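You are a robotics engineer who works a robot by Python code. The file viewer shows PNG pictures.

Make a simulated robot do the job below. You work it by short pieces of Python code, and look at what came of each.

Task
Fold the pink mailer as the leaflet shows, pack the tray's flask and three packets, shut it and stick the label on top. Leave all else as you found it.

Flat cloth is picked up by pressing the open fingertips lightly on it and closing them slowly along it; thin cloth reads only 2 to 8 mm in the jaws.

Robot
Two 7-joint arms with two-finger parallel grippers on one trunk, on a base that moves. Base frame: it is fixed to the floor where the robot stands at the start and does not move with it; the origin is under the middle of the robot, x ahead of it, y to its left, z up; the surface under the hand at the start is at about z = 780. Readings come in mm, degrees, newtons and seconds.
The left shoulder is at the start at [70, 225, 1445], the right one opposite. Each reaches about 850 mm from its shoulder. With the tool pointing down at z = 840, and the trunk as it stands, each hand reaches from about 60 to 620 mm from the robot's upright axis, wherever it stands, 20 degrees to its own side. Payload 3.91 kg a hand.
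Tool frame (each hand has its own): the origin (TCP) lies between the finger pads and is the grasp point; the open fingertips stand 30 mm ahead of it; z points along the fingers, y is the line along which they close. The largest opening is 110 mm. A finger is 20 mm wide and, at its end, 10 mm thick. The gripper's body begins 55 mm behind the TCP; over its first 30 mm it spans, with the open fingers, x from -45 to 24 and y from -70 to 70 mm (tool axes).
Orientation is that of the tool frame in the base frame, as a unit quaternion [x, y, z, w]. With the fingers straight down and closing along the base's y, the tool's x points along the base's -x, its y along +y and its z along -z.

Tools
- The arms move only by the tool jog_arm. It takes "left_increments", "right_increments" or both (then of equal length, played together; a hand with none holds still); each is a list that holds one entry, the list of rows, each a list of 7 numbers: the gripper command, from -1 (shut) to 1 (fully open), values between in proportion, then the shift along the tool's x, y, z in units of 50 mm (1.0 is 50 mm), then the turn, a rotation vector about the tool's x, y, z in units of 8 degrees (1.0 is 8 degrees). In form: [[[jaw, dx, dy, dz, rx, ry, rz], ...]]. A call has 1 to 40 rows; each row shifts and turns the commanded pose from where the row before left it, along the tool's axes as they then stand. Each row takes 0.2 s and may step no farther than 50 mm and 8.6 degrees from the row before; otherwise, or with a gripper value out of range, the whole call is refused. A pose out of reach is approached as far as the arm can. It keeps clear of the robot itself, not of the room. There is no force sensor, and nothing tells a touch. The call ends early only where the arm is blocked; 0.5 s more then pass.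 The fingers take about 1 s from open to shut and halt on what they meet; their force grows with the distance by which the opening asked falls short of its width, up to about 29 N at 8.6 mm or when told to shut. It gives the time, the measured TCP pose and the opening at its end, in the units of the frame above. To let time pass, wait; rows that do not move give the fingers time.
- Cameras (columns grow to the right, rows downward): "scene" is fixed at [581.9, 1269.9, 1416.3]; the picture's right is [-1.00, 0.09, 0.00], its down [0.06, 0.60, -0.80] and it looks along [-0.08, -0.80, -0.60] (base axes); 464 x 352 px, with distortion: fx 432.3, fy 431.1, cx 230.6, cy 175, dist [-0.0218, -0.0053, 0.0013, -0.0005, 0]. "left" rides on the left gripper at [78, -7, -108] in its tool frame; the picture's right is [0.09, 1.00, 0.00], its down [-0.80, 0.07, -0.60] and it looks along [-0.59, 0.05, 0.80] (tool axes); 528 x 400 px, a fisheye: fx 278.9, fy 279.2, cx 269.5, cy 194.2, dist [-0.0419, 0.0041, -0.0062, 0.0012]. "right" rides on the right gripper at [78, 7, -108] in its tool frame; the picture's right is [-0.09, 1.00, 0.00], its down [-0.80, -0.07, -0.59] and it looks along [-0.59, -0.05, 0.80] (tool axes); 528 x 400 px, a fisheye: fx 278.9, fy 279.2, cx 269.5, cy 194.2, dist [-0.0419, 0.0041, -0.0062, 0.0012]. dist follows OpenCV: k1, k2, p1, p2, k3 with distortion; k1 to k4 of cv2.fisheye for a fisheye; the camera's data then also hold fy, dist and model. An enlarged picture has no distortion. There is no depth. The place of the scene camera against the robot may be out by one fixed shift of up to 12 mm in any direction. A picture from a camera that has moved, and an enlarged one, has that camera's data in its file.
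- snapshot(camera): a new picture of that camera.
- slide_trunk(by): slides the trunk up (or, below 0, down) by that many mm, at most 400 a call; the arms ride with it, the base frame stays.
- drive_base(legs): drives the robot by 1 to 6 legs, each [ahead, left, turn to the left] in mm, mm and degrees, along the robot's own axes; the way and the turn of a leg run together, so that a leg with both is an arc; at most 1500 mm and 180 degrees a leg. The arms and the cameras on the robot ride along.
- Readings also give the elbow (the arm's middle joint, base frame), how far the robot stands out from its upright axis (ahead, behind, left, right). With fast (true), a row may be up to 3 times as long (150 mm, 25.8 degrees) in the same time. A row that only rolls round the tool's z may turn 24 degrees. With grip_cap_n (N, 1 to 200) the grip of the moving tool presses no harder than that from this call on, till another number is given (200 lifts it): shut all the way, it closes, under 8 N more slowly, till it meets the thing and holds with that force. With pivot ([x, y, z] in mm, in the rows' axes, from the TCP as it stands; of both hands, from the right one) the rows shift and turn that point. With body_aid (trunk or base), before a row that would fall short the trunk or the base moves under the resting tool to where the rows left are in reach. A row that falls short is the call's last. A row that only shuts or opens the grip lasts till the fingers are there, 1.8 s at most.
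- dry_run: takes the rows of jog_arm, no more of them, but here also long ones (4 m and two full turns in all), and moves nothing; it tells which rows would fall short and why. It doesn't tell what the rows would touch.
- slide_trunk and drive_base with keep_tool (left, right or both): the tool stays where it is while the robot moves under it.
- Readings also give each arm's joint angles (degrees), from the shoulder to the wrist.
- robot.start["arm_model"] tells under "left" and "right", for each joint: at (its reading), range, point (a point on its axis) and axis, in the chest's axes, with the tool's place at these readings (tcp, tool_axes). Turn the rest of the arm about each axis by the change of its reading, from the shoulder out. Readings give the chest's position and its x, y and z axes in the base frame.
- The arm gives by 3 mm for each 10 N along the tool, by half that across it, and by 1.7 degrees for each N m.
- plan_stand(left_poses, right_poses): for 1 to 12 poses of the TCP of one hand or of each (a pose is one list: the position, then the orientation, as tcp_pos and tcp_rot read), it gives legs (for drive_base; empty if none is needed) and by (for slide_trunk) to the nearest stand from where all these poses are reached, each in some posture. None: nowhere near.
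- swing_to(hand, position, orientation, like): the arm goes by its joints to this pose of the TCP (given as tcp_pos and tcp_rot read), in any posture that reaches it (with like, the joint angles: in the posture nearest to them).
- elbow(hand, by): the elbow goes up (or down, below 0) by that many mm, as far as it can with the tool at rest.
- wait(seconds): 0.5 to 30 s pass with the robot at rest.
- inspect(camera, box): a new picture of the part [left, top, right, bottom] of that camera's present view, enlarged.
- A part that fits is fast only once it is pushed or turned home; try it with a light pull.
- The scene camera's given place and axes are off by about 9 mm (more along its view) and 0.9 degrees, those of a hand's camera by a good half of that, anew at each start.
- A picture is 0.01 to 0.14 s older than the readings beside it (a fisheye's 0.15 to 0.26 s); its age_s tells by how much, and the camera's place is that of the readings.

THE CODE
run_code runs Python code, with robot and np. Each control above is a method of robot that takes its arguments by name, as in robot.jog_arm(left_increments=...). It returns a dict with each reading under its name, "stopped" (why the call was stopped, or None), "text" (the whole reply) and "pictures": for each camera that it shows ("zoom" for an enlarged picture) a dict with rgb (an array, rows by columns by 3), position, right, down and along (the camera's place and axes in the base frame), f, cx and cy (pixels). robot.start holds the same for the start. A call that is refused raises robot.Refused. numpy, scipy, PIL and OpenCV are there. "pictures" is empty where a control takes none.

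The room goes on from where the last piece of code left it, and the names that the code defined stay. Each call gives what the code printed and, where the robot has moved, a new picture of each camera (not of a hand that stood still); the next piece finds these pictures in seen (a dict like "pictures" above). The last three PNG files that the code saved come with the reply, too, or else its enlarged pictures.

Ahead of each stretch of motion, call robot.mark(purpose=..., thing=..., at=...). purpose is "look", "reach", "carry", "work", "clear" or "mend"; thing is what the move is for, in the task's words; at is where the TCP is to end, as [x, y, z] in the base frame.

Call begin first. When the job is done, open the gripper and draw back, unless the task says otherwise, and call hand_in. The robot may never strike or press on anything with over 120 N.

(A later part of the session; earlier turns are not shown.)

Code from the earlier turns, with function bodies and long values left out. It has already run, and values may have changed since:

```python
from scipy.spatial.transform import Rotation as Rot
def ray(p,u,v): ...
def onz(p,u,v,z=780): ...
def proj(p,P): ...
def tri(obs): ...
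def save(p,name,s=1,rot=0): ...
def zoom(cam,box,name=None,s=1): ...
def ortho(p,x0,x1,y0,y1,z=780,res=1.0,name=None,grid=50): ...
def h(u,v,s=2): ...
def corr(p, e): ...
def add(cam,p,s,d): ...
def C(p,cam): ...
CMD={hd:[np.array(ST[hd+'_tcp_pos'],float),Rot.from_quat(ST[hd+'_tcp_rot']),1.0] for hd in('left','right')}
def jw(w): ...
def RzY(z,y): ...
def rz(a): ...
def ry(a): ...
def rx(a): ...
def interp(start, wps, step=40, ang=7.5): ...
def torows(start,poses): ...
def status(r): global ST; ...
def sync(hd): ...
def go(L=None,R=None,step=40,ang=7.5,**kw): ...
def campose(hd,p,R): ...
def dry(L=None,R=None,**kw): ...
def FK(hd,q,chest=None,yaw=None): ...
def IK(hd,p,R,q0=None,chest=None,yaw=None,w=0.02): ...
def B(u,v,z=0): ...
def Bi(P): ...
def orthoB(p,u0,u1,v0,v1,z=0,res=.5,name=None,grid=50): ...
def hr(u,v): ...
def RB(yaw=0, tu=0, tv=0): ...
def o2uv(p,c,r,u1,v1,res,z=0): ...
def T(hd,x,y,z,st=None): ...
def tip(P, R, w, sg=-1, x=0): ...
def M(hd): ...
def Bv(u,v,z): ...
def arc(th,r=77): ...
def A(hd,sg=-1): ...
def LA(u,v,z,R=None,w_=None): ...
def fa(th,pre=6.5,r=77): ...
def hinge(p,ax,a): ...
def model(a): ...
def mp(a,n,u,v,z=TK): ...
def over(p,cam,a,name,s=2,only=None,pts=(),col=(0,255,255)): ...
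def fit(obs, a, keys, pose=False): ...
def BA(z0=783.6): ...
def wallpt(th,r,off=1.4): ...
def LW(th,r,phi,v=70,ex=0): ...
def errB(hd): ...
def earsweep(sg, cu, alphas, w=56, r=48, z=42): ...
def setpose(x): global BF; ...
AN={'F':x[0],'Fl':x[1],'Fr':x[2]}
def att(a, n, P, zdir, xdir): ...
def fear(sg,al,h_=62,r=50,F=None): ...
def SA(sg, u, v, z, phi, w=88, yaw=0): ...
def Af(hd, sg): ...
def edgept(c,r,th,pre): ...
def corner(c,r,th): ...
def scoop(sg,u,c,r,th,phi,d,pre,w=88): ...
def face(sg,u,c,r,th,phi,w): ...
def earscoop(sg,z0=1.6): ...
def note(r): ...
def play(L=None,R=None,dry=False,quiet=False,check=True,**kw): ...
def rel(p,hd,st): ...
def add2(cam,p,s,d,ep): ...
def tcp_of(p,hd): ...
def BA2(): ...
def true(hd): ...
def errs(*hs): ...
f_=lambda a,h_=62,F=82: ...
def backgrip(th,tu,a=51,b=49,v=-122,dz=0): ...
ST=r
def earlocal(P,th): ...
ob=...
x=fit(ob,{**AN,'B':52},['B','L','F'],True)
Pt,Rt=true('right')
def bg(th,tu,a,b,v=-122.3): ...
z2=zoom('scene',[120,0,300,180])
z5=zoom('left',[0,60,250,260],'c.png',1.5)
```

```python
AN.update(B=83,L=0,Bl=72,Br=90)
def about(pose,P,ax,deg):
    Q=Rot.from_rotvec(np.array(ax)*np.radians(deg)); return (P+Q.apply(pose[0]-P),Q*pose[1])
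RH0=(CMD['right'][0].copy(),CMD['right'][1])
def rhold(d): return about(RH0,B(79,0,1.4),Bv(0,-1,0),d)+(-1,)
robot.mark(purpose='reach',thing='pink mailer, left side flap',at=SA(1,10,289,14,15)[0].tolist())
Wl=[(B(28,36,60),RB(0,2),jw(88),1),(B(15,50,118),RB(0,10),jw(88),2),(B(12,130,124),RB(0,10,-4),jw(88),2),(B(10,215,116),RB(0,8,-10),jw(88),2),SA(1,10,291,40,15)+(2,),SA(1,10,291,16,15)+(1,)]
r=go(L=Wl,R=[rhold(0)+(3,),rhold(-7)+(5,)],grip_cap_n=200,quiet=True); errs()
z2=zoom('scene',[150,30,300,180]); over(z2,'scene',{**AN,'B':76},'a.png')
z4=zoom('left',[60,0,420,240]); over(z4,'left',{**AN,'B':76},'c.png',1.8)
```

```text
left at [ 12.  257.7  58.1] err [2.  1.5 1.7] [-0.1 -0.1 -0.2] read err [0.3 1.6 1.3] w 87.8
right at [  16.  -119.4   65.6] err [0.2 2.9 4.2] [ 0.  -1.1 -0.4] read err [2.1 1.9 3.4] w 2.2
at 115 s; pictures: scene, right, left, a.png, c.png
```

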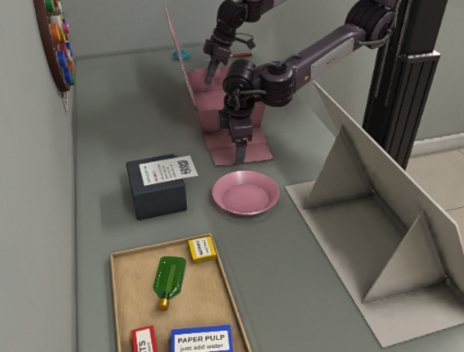

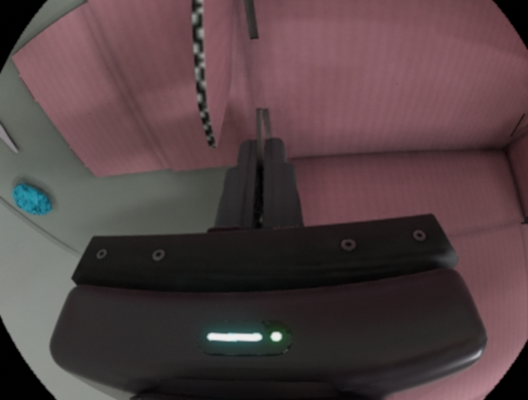

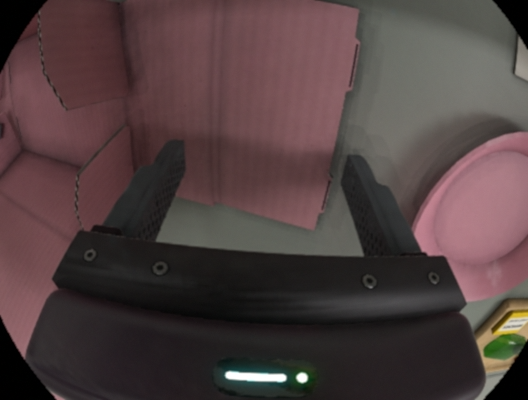

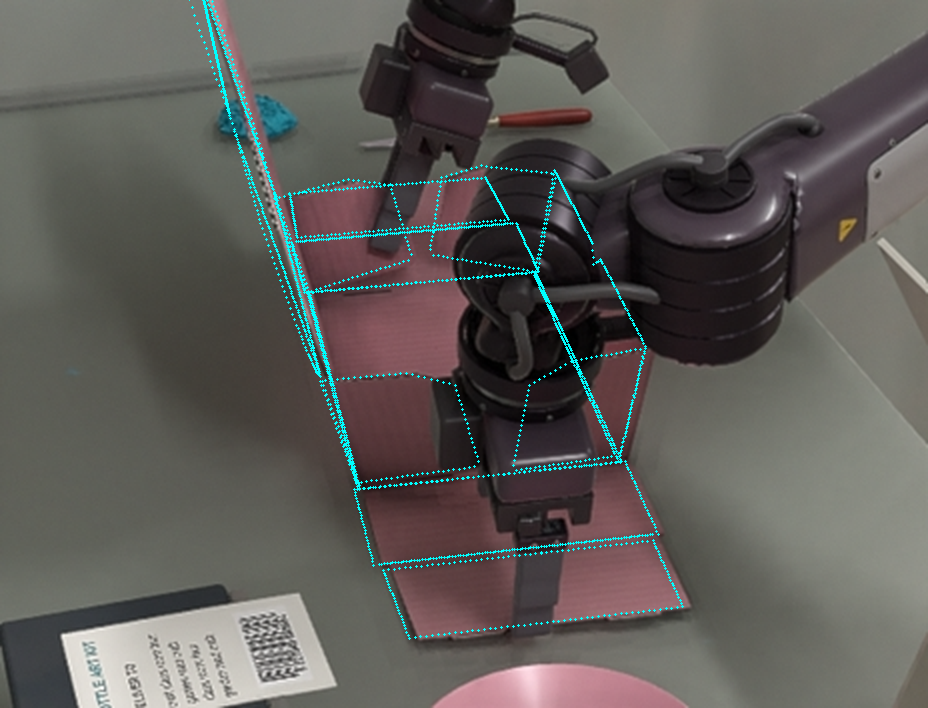

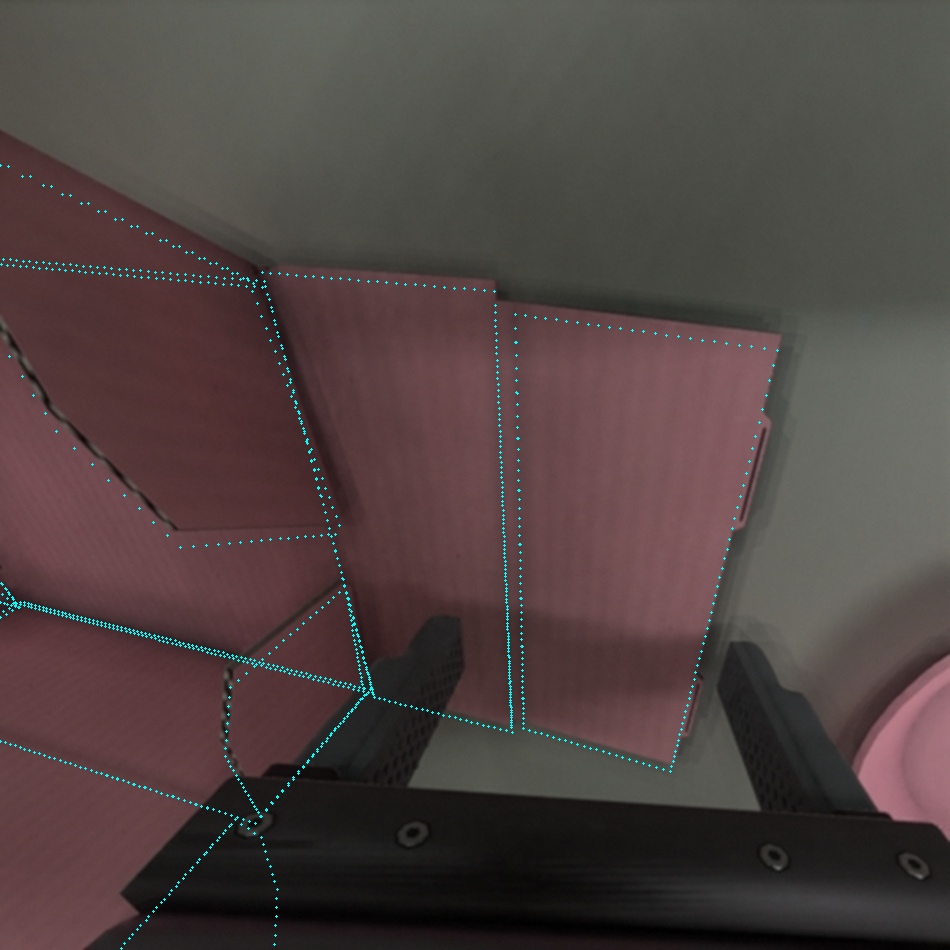

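```python
def pol(sg,u,D,de,phi,w=88): t=np.radians(de); return SA(sg,u,124.5+D*np.cos(t),1.4+D*np.sin(t),phi,w)+(1,)
sg=1;u_=5
W0=[SA(sg,u_,289,1.2,15)+(2,),SA(sg,u_,279.5,1.2,15)+(2,)]
W1=[scoop(sg,u_,208,76,15,22,7.5,3.5),scoop(sg,u_,208,76,27,28,9.5,3.5),SA(sg,u_,258,44,32)+(1,),pol(sg,u_,134,29,35),pol(sg,u_,128,42,35)]
robot.mark(purpose='work',thing='pink mailer, left side wall',at=pol(1,5,120,98,15)[0].tolist())
r=go(L=W0+W1,quiet=True); errs()
z2=zoom('scene',[150,30,300,180],'a.png',2)
z4=zoom('left',[60,0,420,240],'c.png',1.8)
```

```text
left at [  9.  199.3 138.2] err [ 4.  -1.5  1.3] [ 0.  -0.2  0. ] read err [2.4 0.  1.1] w 88.2
right at [  16.4 -120.2   64.7] err [0.6 2.1 3.4] [-0.2 -1.2 -0.7] read err [1.6 3.4 3.7] w 2.2
at 120 s; pictures: scene, left, a.png, c.png
```

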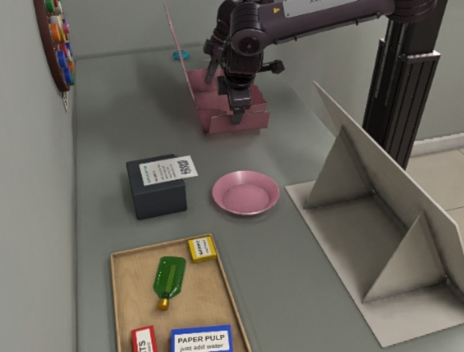

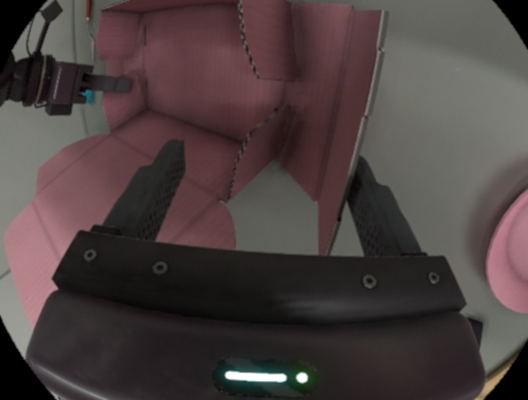

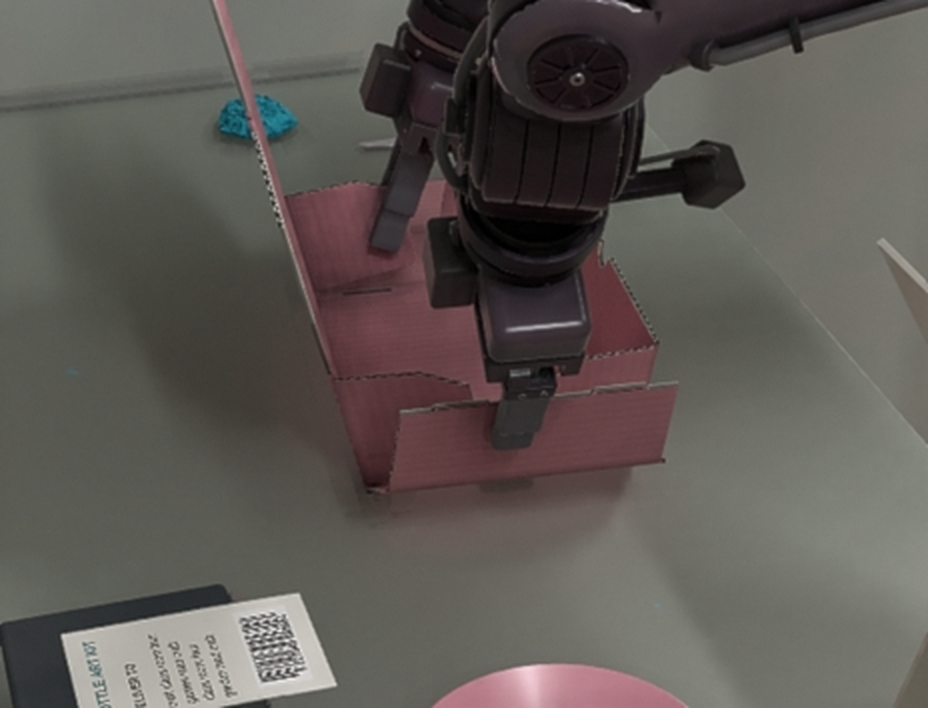

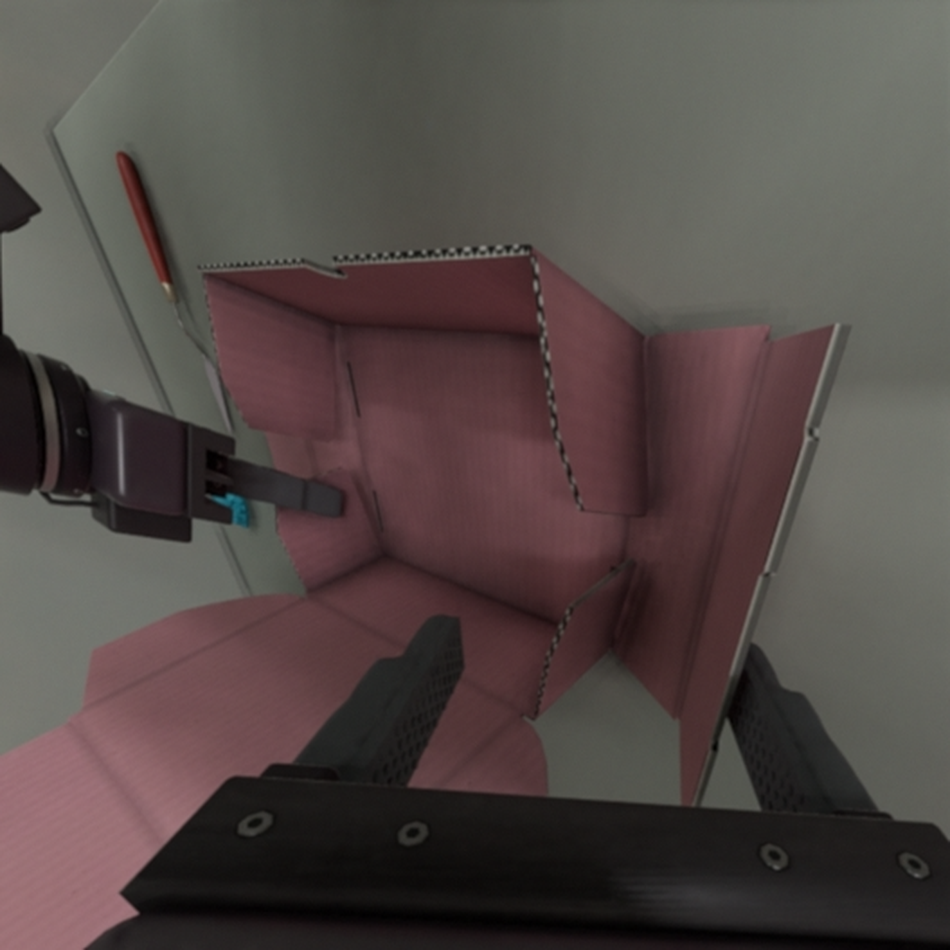

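```python
_model=model
def model(a):
    b=dict(a)
    for n in 'lr':
        if 'P'+n in b: b['R'+n]=b['I'+n]=b['P'+n]/2
    return _model(b)
ob=[(z2,'scene',2,uv,n,u,v) for uv,n,u,v in [((343,294),'base',57.7,-119),((391,290),'base',25.6,-119),((399,409),'Il',73.5,284),((678,381),'Il',-73.5,284),((665,459),'Sl',-81,203),((365,488),'Sl',81,203),((657,343),'F',-156,122.5),((331,376),'B',157,122)]]
ob+=[(z4,'left',1.8,uv,n,u,v) for uv,n,u,v in [((837,324),'Il',-73.5,284),((770,326),'Sl',-81,203),((647,335),'base',-79,124),((349,362),'base',-57.7,-119),((358,417),'base',-25.6,-119),((675,718),'Sl',81,203),((529,254),'F',-156,122.5),((528,718),'B',157,122)]]
x=fit(ob,{**AN,'Sl':30,'Pl':30,'B':76},['Sl','Pl','B','F'],True); print(Bi(ST['left_elbow']),ST['left_joint angles'],ST['chest position'])
```

```text
{'Sl': 30.5, 'Pl': 32.6, 'B': 77.2, 'F': 79.1, 'du': -3.8, 'dv': -2.8, 'dth': 0.3} res [ 1. -2. -1. -3. -3.  2. -4.  2. -2. -0. 11.  2. -3. -1. -1. -4. -1. -0.
 -2. -2.  1.  3.  1. -1.  3. -2. -1.  2.  3. -1.  4. -0.]
[-264.   413.9  444.7] [48.0, 43.6, -64.2, 70.8, -66.9, 8.7, 101.1] [34.1, 71.7, 1370.4]
at 120 s; pictures: none, as the robot has not moved
```

```python
setpose(x); AN.update(Sl=x[0],Pl=x[1],B=x[2],F=x[3])
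u_=4
r=go(L=[pol(sg,u_,126,53,34),pol(sg,u_,124,65,30),pol(sg,u_,122,78,24)],quiet=True); errs()
z2=zoom('scene',[150,30,300,180],'a.png',2)
z4=zoom('left',[60,0,420,240]); over(z4,'left',{**AN,'Sl':62,'Pl':40,'Bl':84,'Fl':84},'c.png',1.8,only=['Sl','Il','F','Fl','Bl','B'])
```

```text
{'O': array([496.8, 136.8, 780.5]), 'TH': np.float64(5.741161957240309)}
left at [  5.7 121.8 167.3] err [ 1.7 -0.1  1.3] [ 0.1 -0.3  0. ] read err [ 0.2 -1.2  0.8] w 88.0
right at [  20.3 -116.6   65.6] err [1.4 2.9 4.2] [-0.3 -1.1 -0.5] read err [1.5 3.7 3.7] w 2.2
at 122 s; pictures: scene, left, a.png, c.png
```

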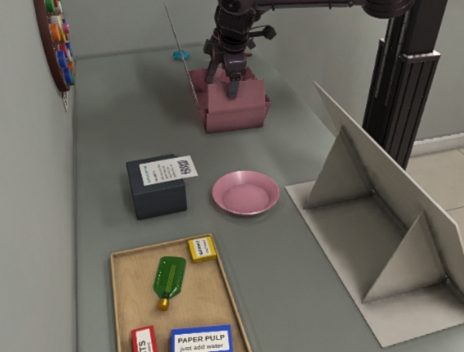

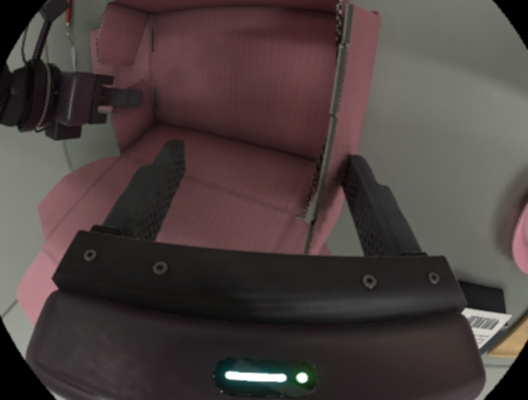

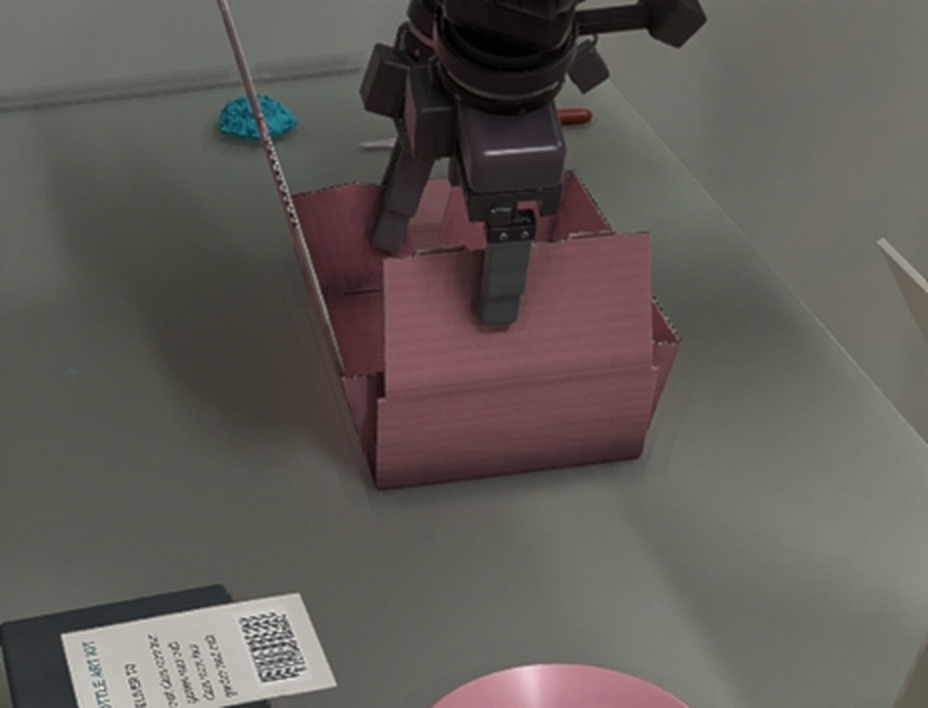

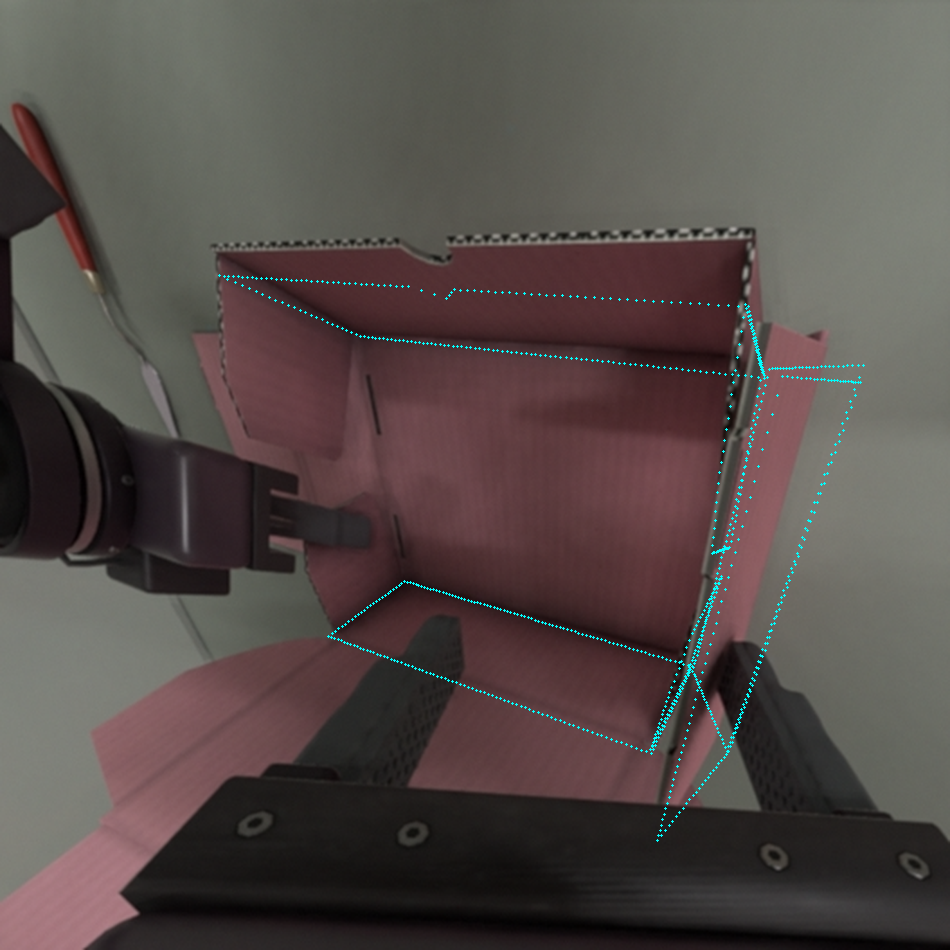

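```python
ob=[(z2,'scene',2,uv,n,u,v) for uv,n,u,v in [((344,294),'base',57.7,-119),((383,259),'Il',73.5,284),((649,232),'Il',-73.5,284),((657,366),'Sl',-81,203),((378,398),'Sl',81,203),((679,341),'F',-156,122.5),((342,374),'B',157,122),((573,171),'F',-156,-122.5),((294,195),'B',156,-122)]]
ob+=[(z4,'left',1.8,uv,n,u,v) for uv,n,u,v in [((762,323),'Il',-73.5,284),((368,375),'base',-57.7,-119),((379,434),'base',-25.6,-119),((403,557),'base',57.7,-119),((750,238),'F',-156,122.5),((216,249),'F',-156,-122.5),((193,335),'Ir',-73,-283)]]
x=fit(ob,{**AN,'Sl':70,'Pl':30,'B':76},['Sl','Pl','B','F'],True)
```

```text
{'Sl': 71.2, 'Pl': 24.1, 'B': 79.2, 'F': 72.5, 'du': -3.5, 'dv': -0.1, 'dth': 1.4} res [ 1. -2. -1.  0. -1.  0.  1.  0. -3.  0. -1. -1.  5. -2. -0. -3. -7. -3.
  0. -0.  1.  1.  1.  0.  1.  0.  3.  0. -3. -0.  0. -2.]
at 122 s; pictures: none, as the robot has not moved
```

```python
setpose(x); AN.update(Sl=x[0],Pl=x[1],B=x[2],F=x[3])
def dr(a): t=np.radians(a); return np.array([np.cos(t),np.sin(t)])
def rollpt(ps,r,be=90): return np.array([124.5,1.4])+77.6*dr(be)+6.5*dr(be+ps/2)+r*dr(be+ps)+1.4*dr(be+ps-90)
def RA(sg,u,ps,r,phi,w): return SA(sg,u,*rollpt(ps,r),phi,w)+(1,)
u_=3
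Wl=[pol(sg,u_,121,89,20),RA(sg,u_,26,41,17,84),RA(sg,u_,42,40,14,76)]
Wl2=[RA(sg,u_,58,39,11,68),RA(sg,u_,76,38,8,62),RA(sg,u_,94,37,5,60)]
robot.mark(purpose='work',thing='pink mailer, left inner wall',at=Wl2[-1][0].tolist())
r=go(L=Wl,R=[rhold(0)+(3,)],quiet=True); errs()
z2=zoom('scene',[160,40,290,150],'a.png',2)
z4=zoom('right',[200,0,528,240],'b.png',1.8)
print(dry(L=Wl2)['text'])
```

```text
{'O': array([493.3, 136.3, 780.5]), 'TH': np.float64(7.154564507217474)}
left at [  4.9  68.4 156.5] err [1.9 1.6 2.4] [-0.  -0.2  0.1] read err [0.8 1.1 0.8] w 76.4
right at [  11.4 -116.3   58.2] err [-1.2  3.4  5. ] [-0.2 -0.7 -0.6] read err [1.2 3.5 5.2] w 2.2
every row is in reach
at 123 s; pictures: scene, right, left, a.png, b.png
```

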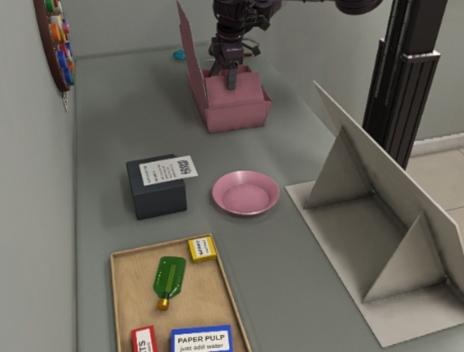

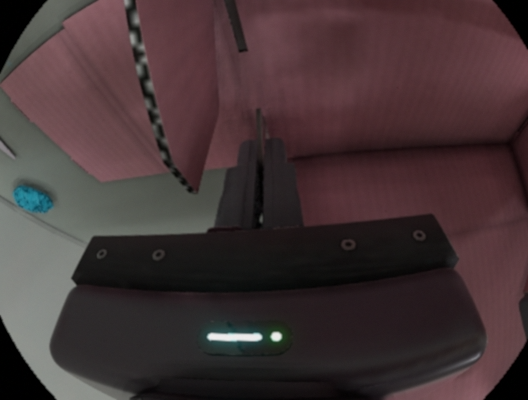

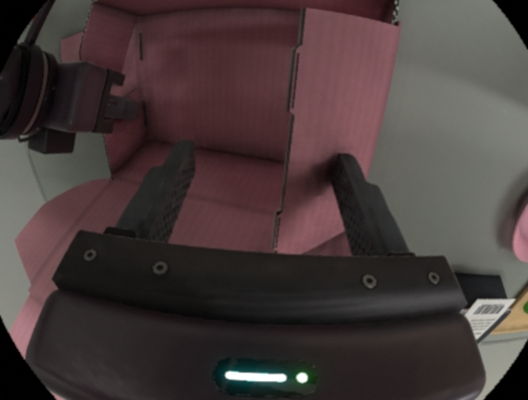

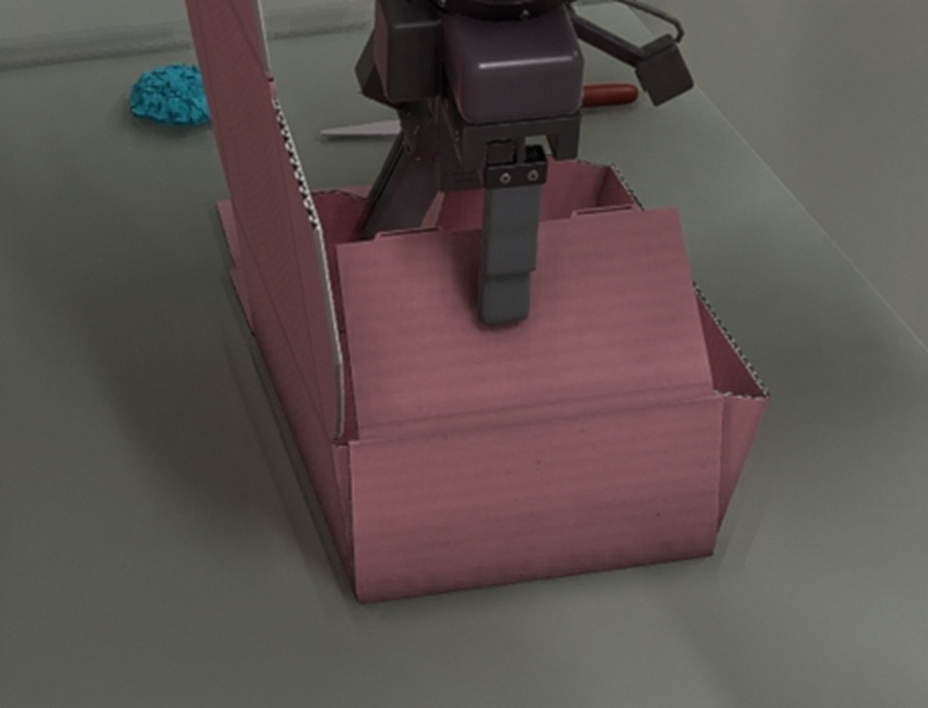

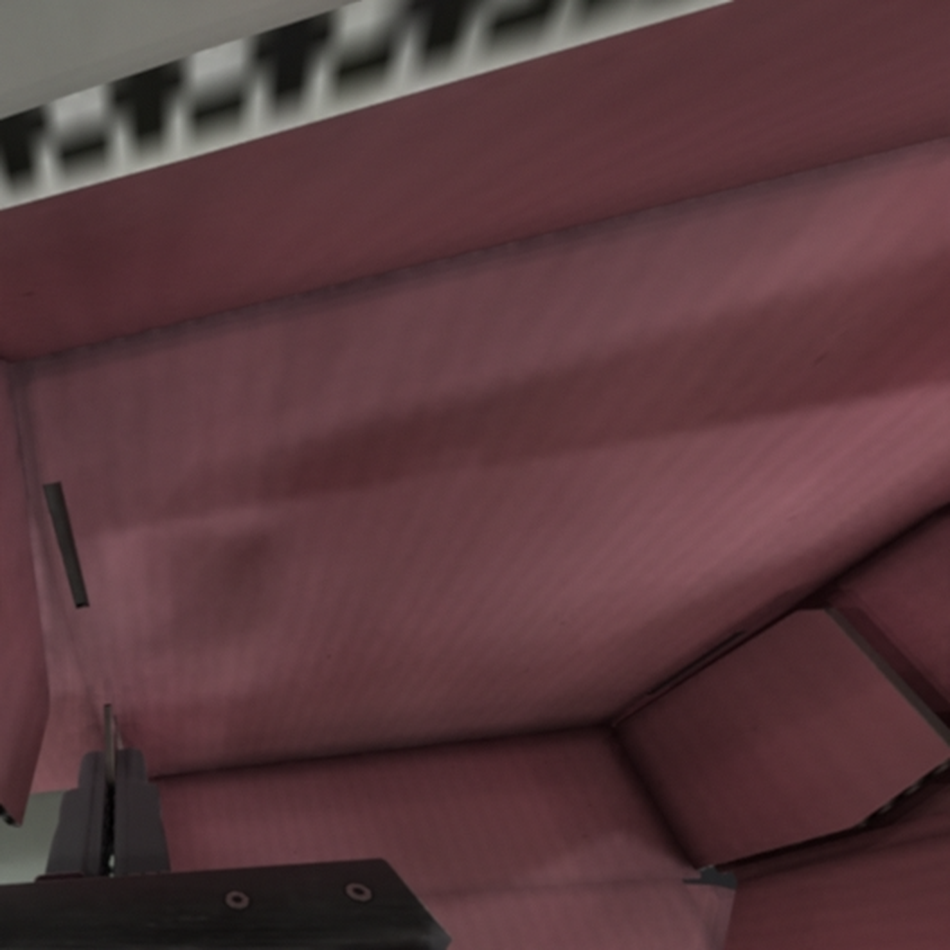

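```python
r=go(L=Wl2,quiet=True); errs()
z2=zoom('scene',[160,40,290,150],'a.png',2)
z4=zoom('right',[330,0,528,240],'b.png',1.8)
z5=zoom('left',[100,0,460,240],'c.png',1.8)
```

```text
left at [  5.3  58.9 123.3] err [2.3 3.4 8.5] [1.7 0.1 0.3] read err [0.3 4.1 7.8] w 61.2
right at [  12.  -116.2   57.6] err [-0.6  3.5  4.4] [-0.3 -1.  -0.4] read err [0.8 3.2 4.8] w 2.2
at 124 s; pictures: scene, left, a.png, b.png, c.png
```

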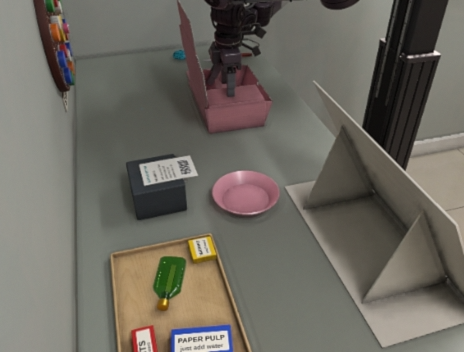

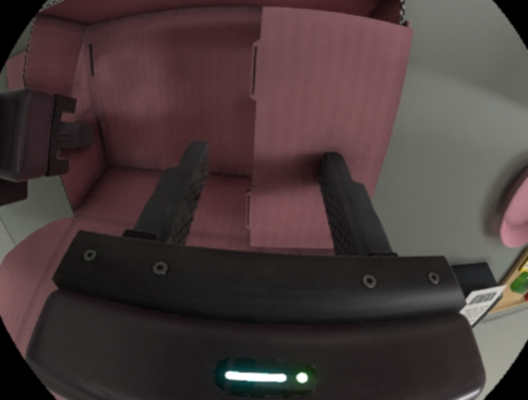

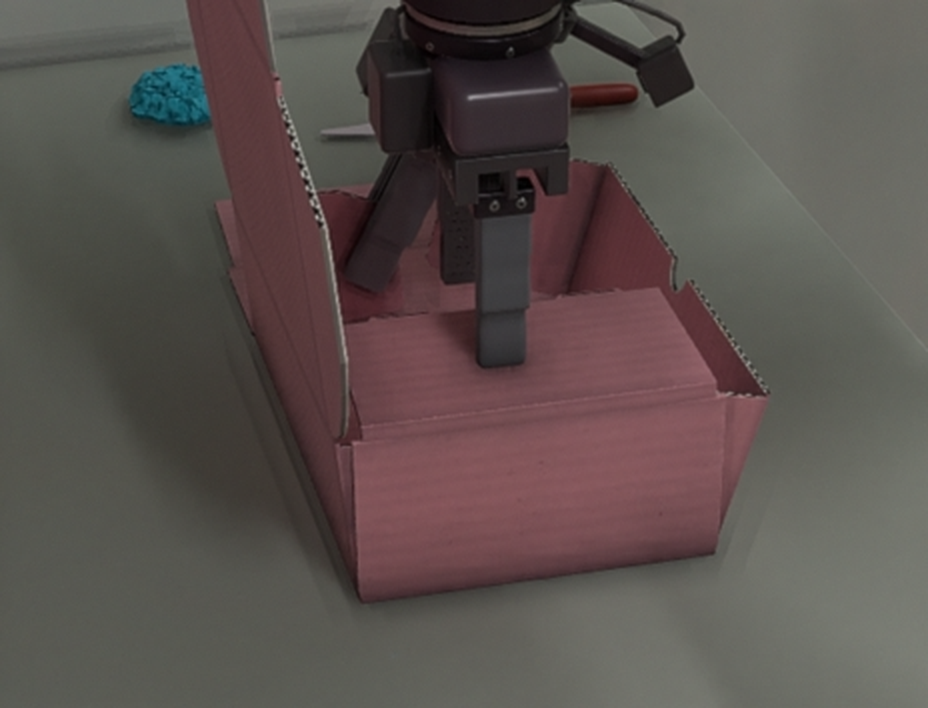

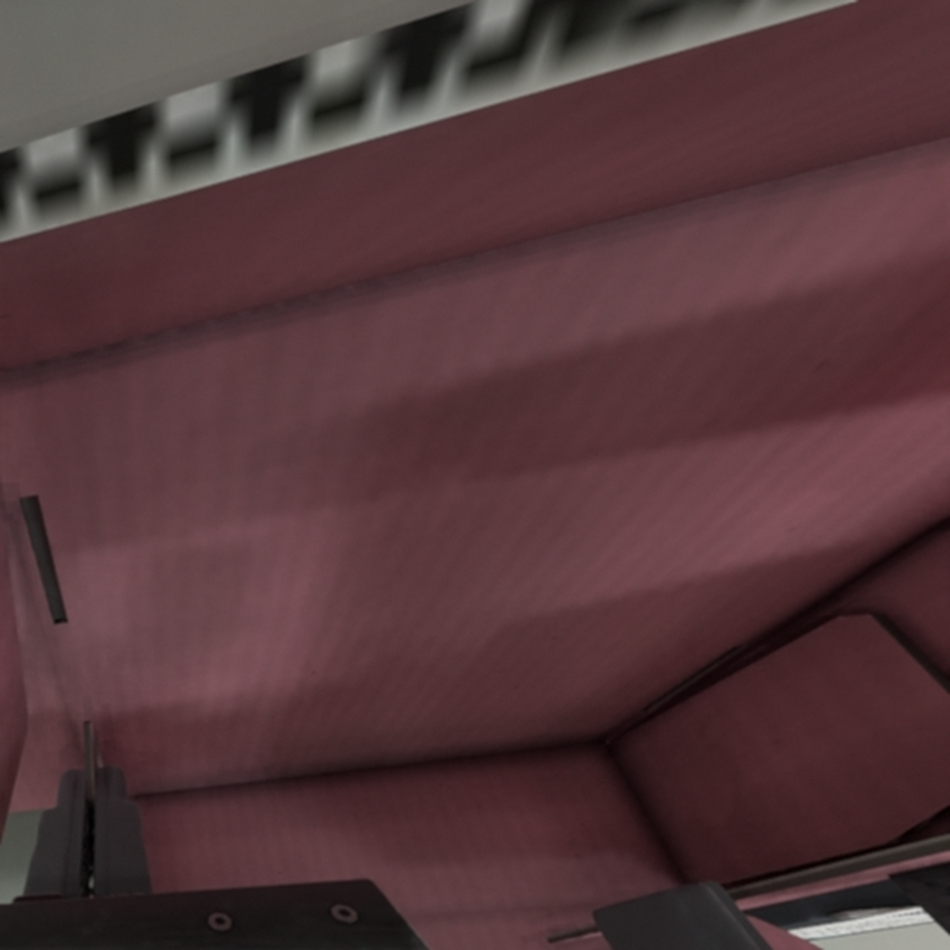

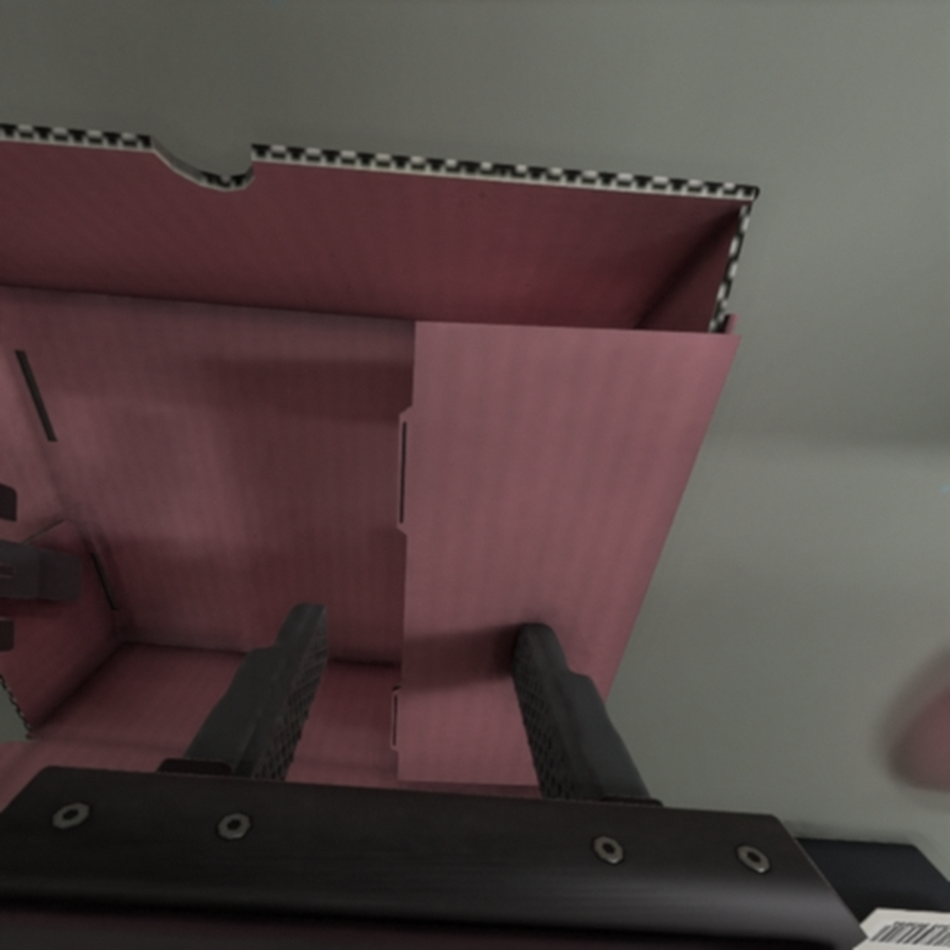

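```python
robot.mark(purpose='mend',thing='pink mailer, front and back walls',at=rhold(-13)[0].tolist())
r=go(L=[(CMD['left'][0]+Bv(0,1,2.3),None,None,2)],R=[rhold(-5)+(1,),rhold(-10)+(1,),rhold(-14)+(1,)],quiet=True); errs()
z2=zoom('scene',[160,40,290,150],'a.png',2)
```

```text
left at [  5.   56.7 120.5] err [2.  0.2 3.4] [0.7 0.1 0.4] read err [-0.7  0.5  3.7] w 60.4
right at [  26.  -118.    69.4] err [-1.1  1.7  1.7] [-0.6 -1.1 -0.1] read err [-1.   2.1 -0. ] w 2.3
at 125 s; pictures: scene, right, a.png
```

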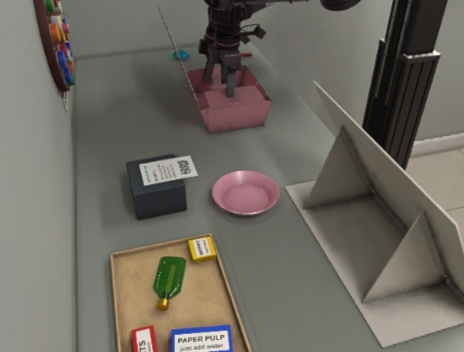

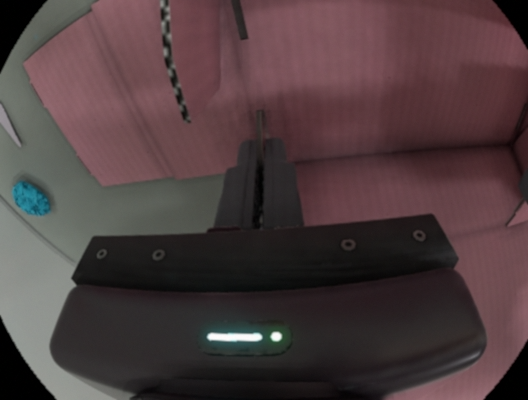

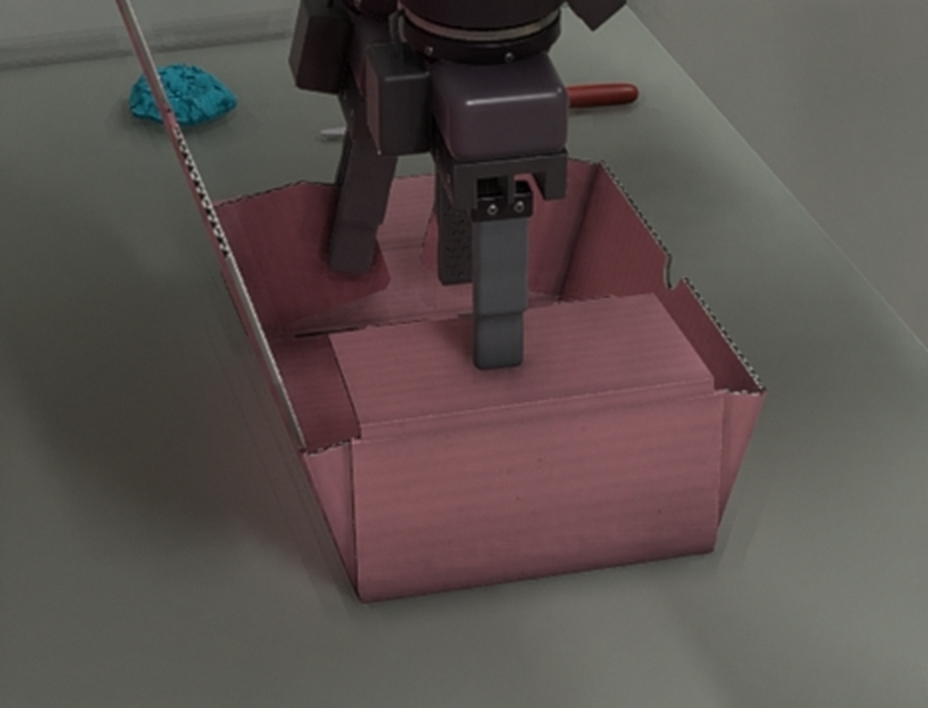

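```python
p_,R_=CMD['right'][:2]
robot.mark(purpose='mend',thing='pink mailer, both right ears',at=B(0,-128,125).tolist())
r=go(R=[(p_,R_,jw(26),1)],quiet=True)
z2=zoom('scene',[160,40,290,150],'b.png',1.5)
Wr=[(p_+Bv(-8,-4,30),R_,jw(34),1),(B(8,-128,122),RB(8,10),jw(50),1),(B(0,-128,128),RB(90,0),jw(104))]
print(dry(R=Wr,ang=8.4)['text'])
```

```text
every row is in reach
at 126 s; pictures: scene, right, b.png
```

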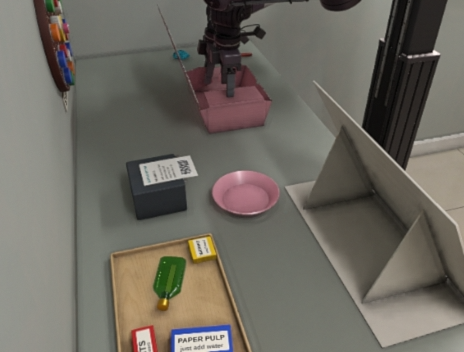

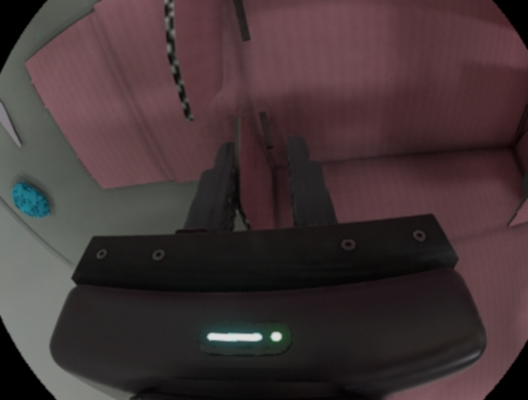

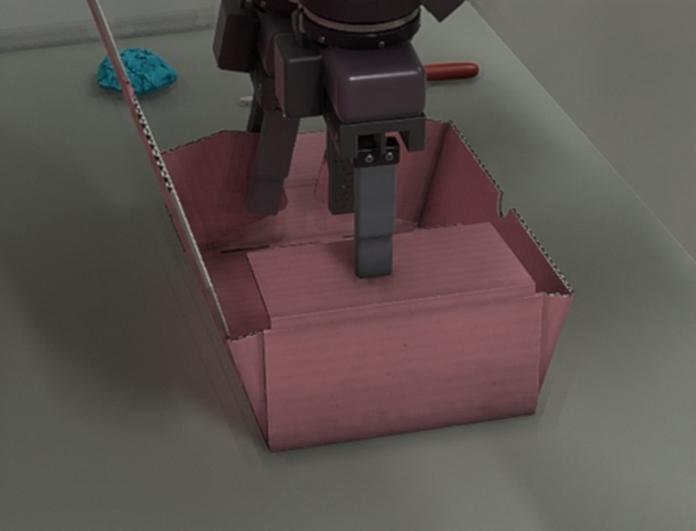

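```python
r=go(R=Wr,ang=8.4,quiet=True); errs()
z2=zoom('scene',[160,40,290,150],'a.png',2)
z4=zoom('right',[100,0,430,240],'b.png',1.8)
```

```text
left at [  5.6  55.9 117.7] err [ 2.6 -0.6  0.6] [0.4 0.  0.2] read err [ 0.5 -0.4  0.5] w 60.5
right at [   0.2 -126.6  129.7] err [0.2 1.4 1.7] [-0.2  0.1 -0.4] read err [0.3 1.2 0.7] w 104.1
at 130 s; pictures: scene, right, a.png, b.png
```

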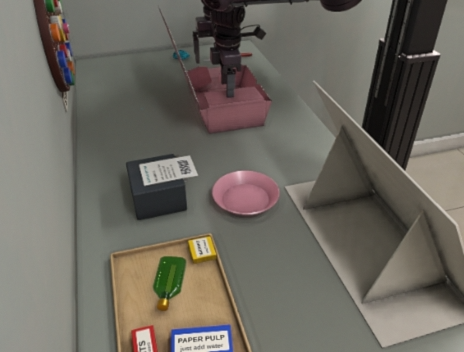

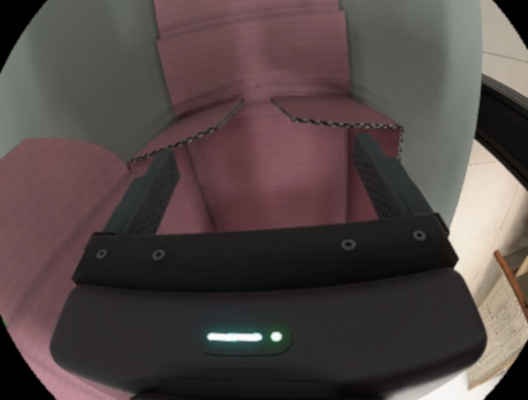

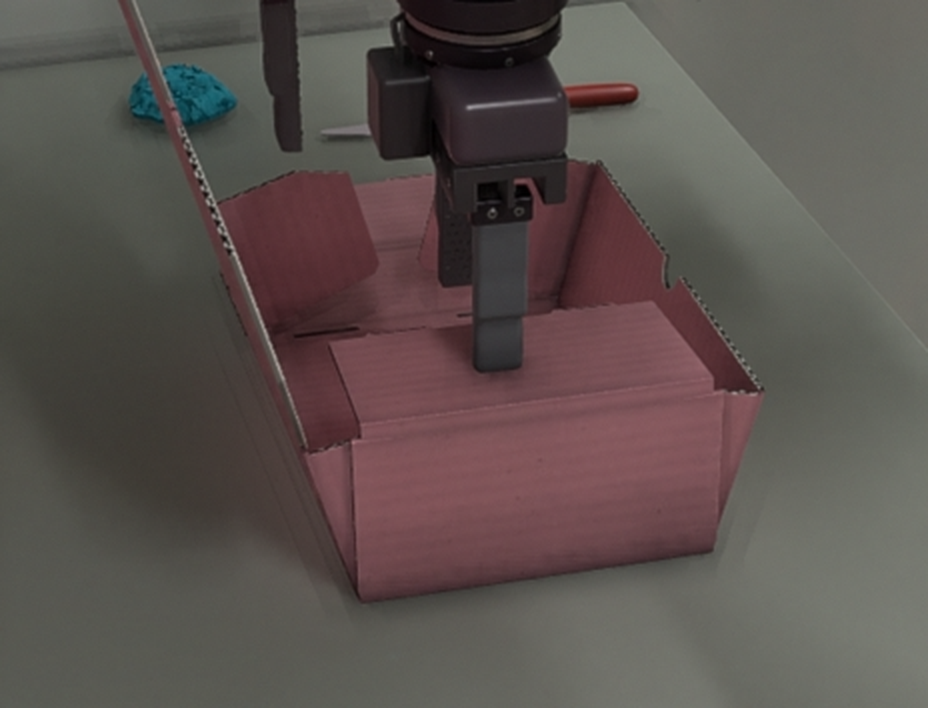

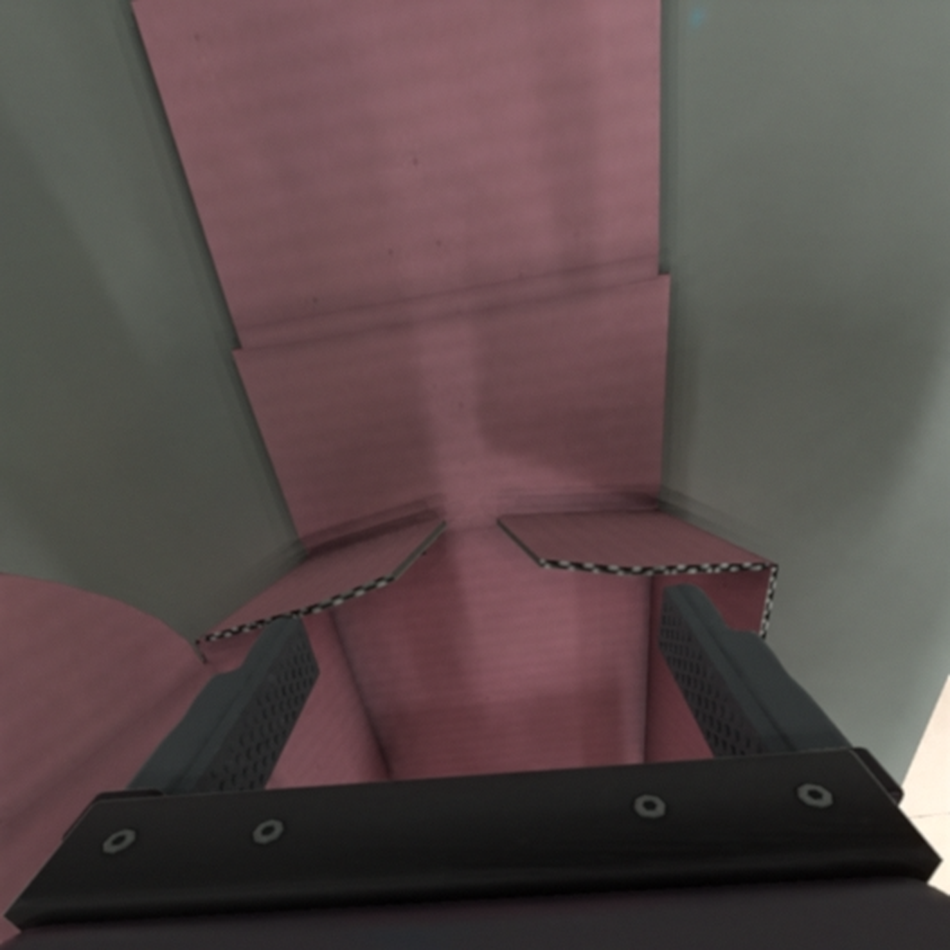

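```python
ob=[(z2,'scene',2,uv,n,u,v) for uv,n,u,v in [((294,335),'base',57.7,-119),((359,328),'base',25.6,-119),((330,346),'Il',73.5,284),((653,303),'Il',-73.5,284),((723,393),'Sl',-81,203),((352,441),'Sl',81,203),((762,392),'F',-156,122.5),((303,451),'B',157,122),((598,161),'F',-156,-122.5),((348,172),'Br',138.5,-197),((302,171),'Br',151,-172)]]
ob+=[(z4,'right',1.8,uv,n,u,v) for uv,n,u,v in [((233,351),'Sr',81,-203),((670,275),'Sr',-81,-203),((773,570),'F',-156,-122.5),((200,643),'B',155,-122.5),((394,581),'Br',138.5,-197),((540,565),'Fr',-138.5,-197)]]
x=fit(ob,{**AN,'Sl':90,'Pl':85,'B':73,'F':75,'Br':78},['Sl','Pl','B','F','Br','Fr'],True); setpose(x); AN.update(zip(['Sl','Pl','B','F','Br','Fr'],x))
for n,s_ in(('Br',1),('Fr',-1)):
    print(n,[mp(AN,n,s_*(154-3*b/50),-123-b,1.4) for b in(30,40,50)])
errs()
```

```text
{'Sl': 89.1, 'Pl': 90.4, 'B': 74.6, 'F': 74.8, 'Br': 79.0, 'Fr': 79.9, 'du': -1.4, 'dv': -1.0, 'dth': 2.3} res [ 1.  1. -1. -0. -2. -1.  1.  1.  1. -0. -2.  1. -3. -1.  4. -3. -1. -2.
  0. -0. -7.  0. -1.  2.  2.  1. -1. -2.  3. -2. -0.  1.  3.  0.]
{'O': array([492. , 135.1, 780.5]), 'TH': np.float64(9.470074274568177)}
Br [array([  70. , -128.7,   79.8]), array([  60.4, -130.6,   81.8]), array([  50.8, -132.5,   83.8])]
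Fr [array([ -69.7, -128.3,   79.8]), array([ -60. , -130. ,   81.8]), array([ -50.4, -131.8,   83.8])]
left at [  9.3  56.6 117.7] err [ 2.5 -0.7  0.6] [ 0.4 -0.   0.2] read err [ 0.5 -0.4  0.5] w 60.5
right at [  -3.4 -125.6  129.7] err [0.3 1.4 1.7] [-0.1  0.1 -0.4] read err [0.3 1.2 0.7] w 104.1
at 130 s; pictures: none, as the robot has not moved
```

```python
def two(z,w,v=-131.5,u=0): return (B(u,v,z+30),RB(90),jw(w))
robot.mark(purpose='work',thing='pink mailer, front and back walls',at=two(73,56)[0].tolist())
r=go(R=[two(86,94)+(2,),two(81,94)+(1,),two(79.2,87)+(1,),two(77.5,80)+(1,),two(76,73)+(1,),two(74.5,66)+(1,),two(73,58)+(1,)],quiet=True); errs()
z2=zoom('scene',[160,40,290,150]); over(z2,'scene',{**AN,'B':88,'F':88},'a.png',only=['F','B','Sl','Il'])
z4=zoom('right',[100,0,430,240],'b.png',1.8)
```

```text
left at [  7.8  56.3 117.9] err [ 1.  -1.   0.8] [ 0.2 -0.1  0.1] read err [0.2 0.3 0.8] w 60.5
right at [  -0.3 -130.7  108. ] err [-0.3  0.8  5. ] [-0.2 -0.6 -0.2] read err [-0.6  1.2  5.9] w 57.4
at 131 s; pictures: scene, right, a.png, b.png
```

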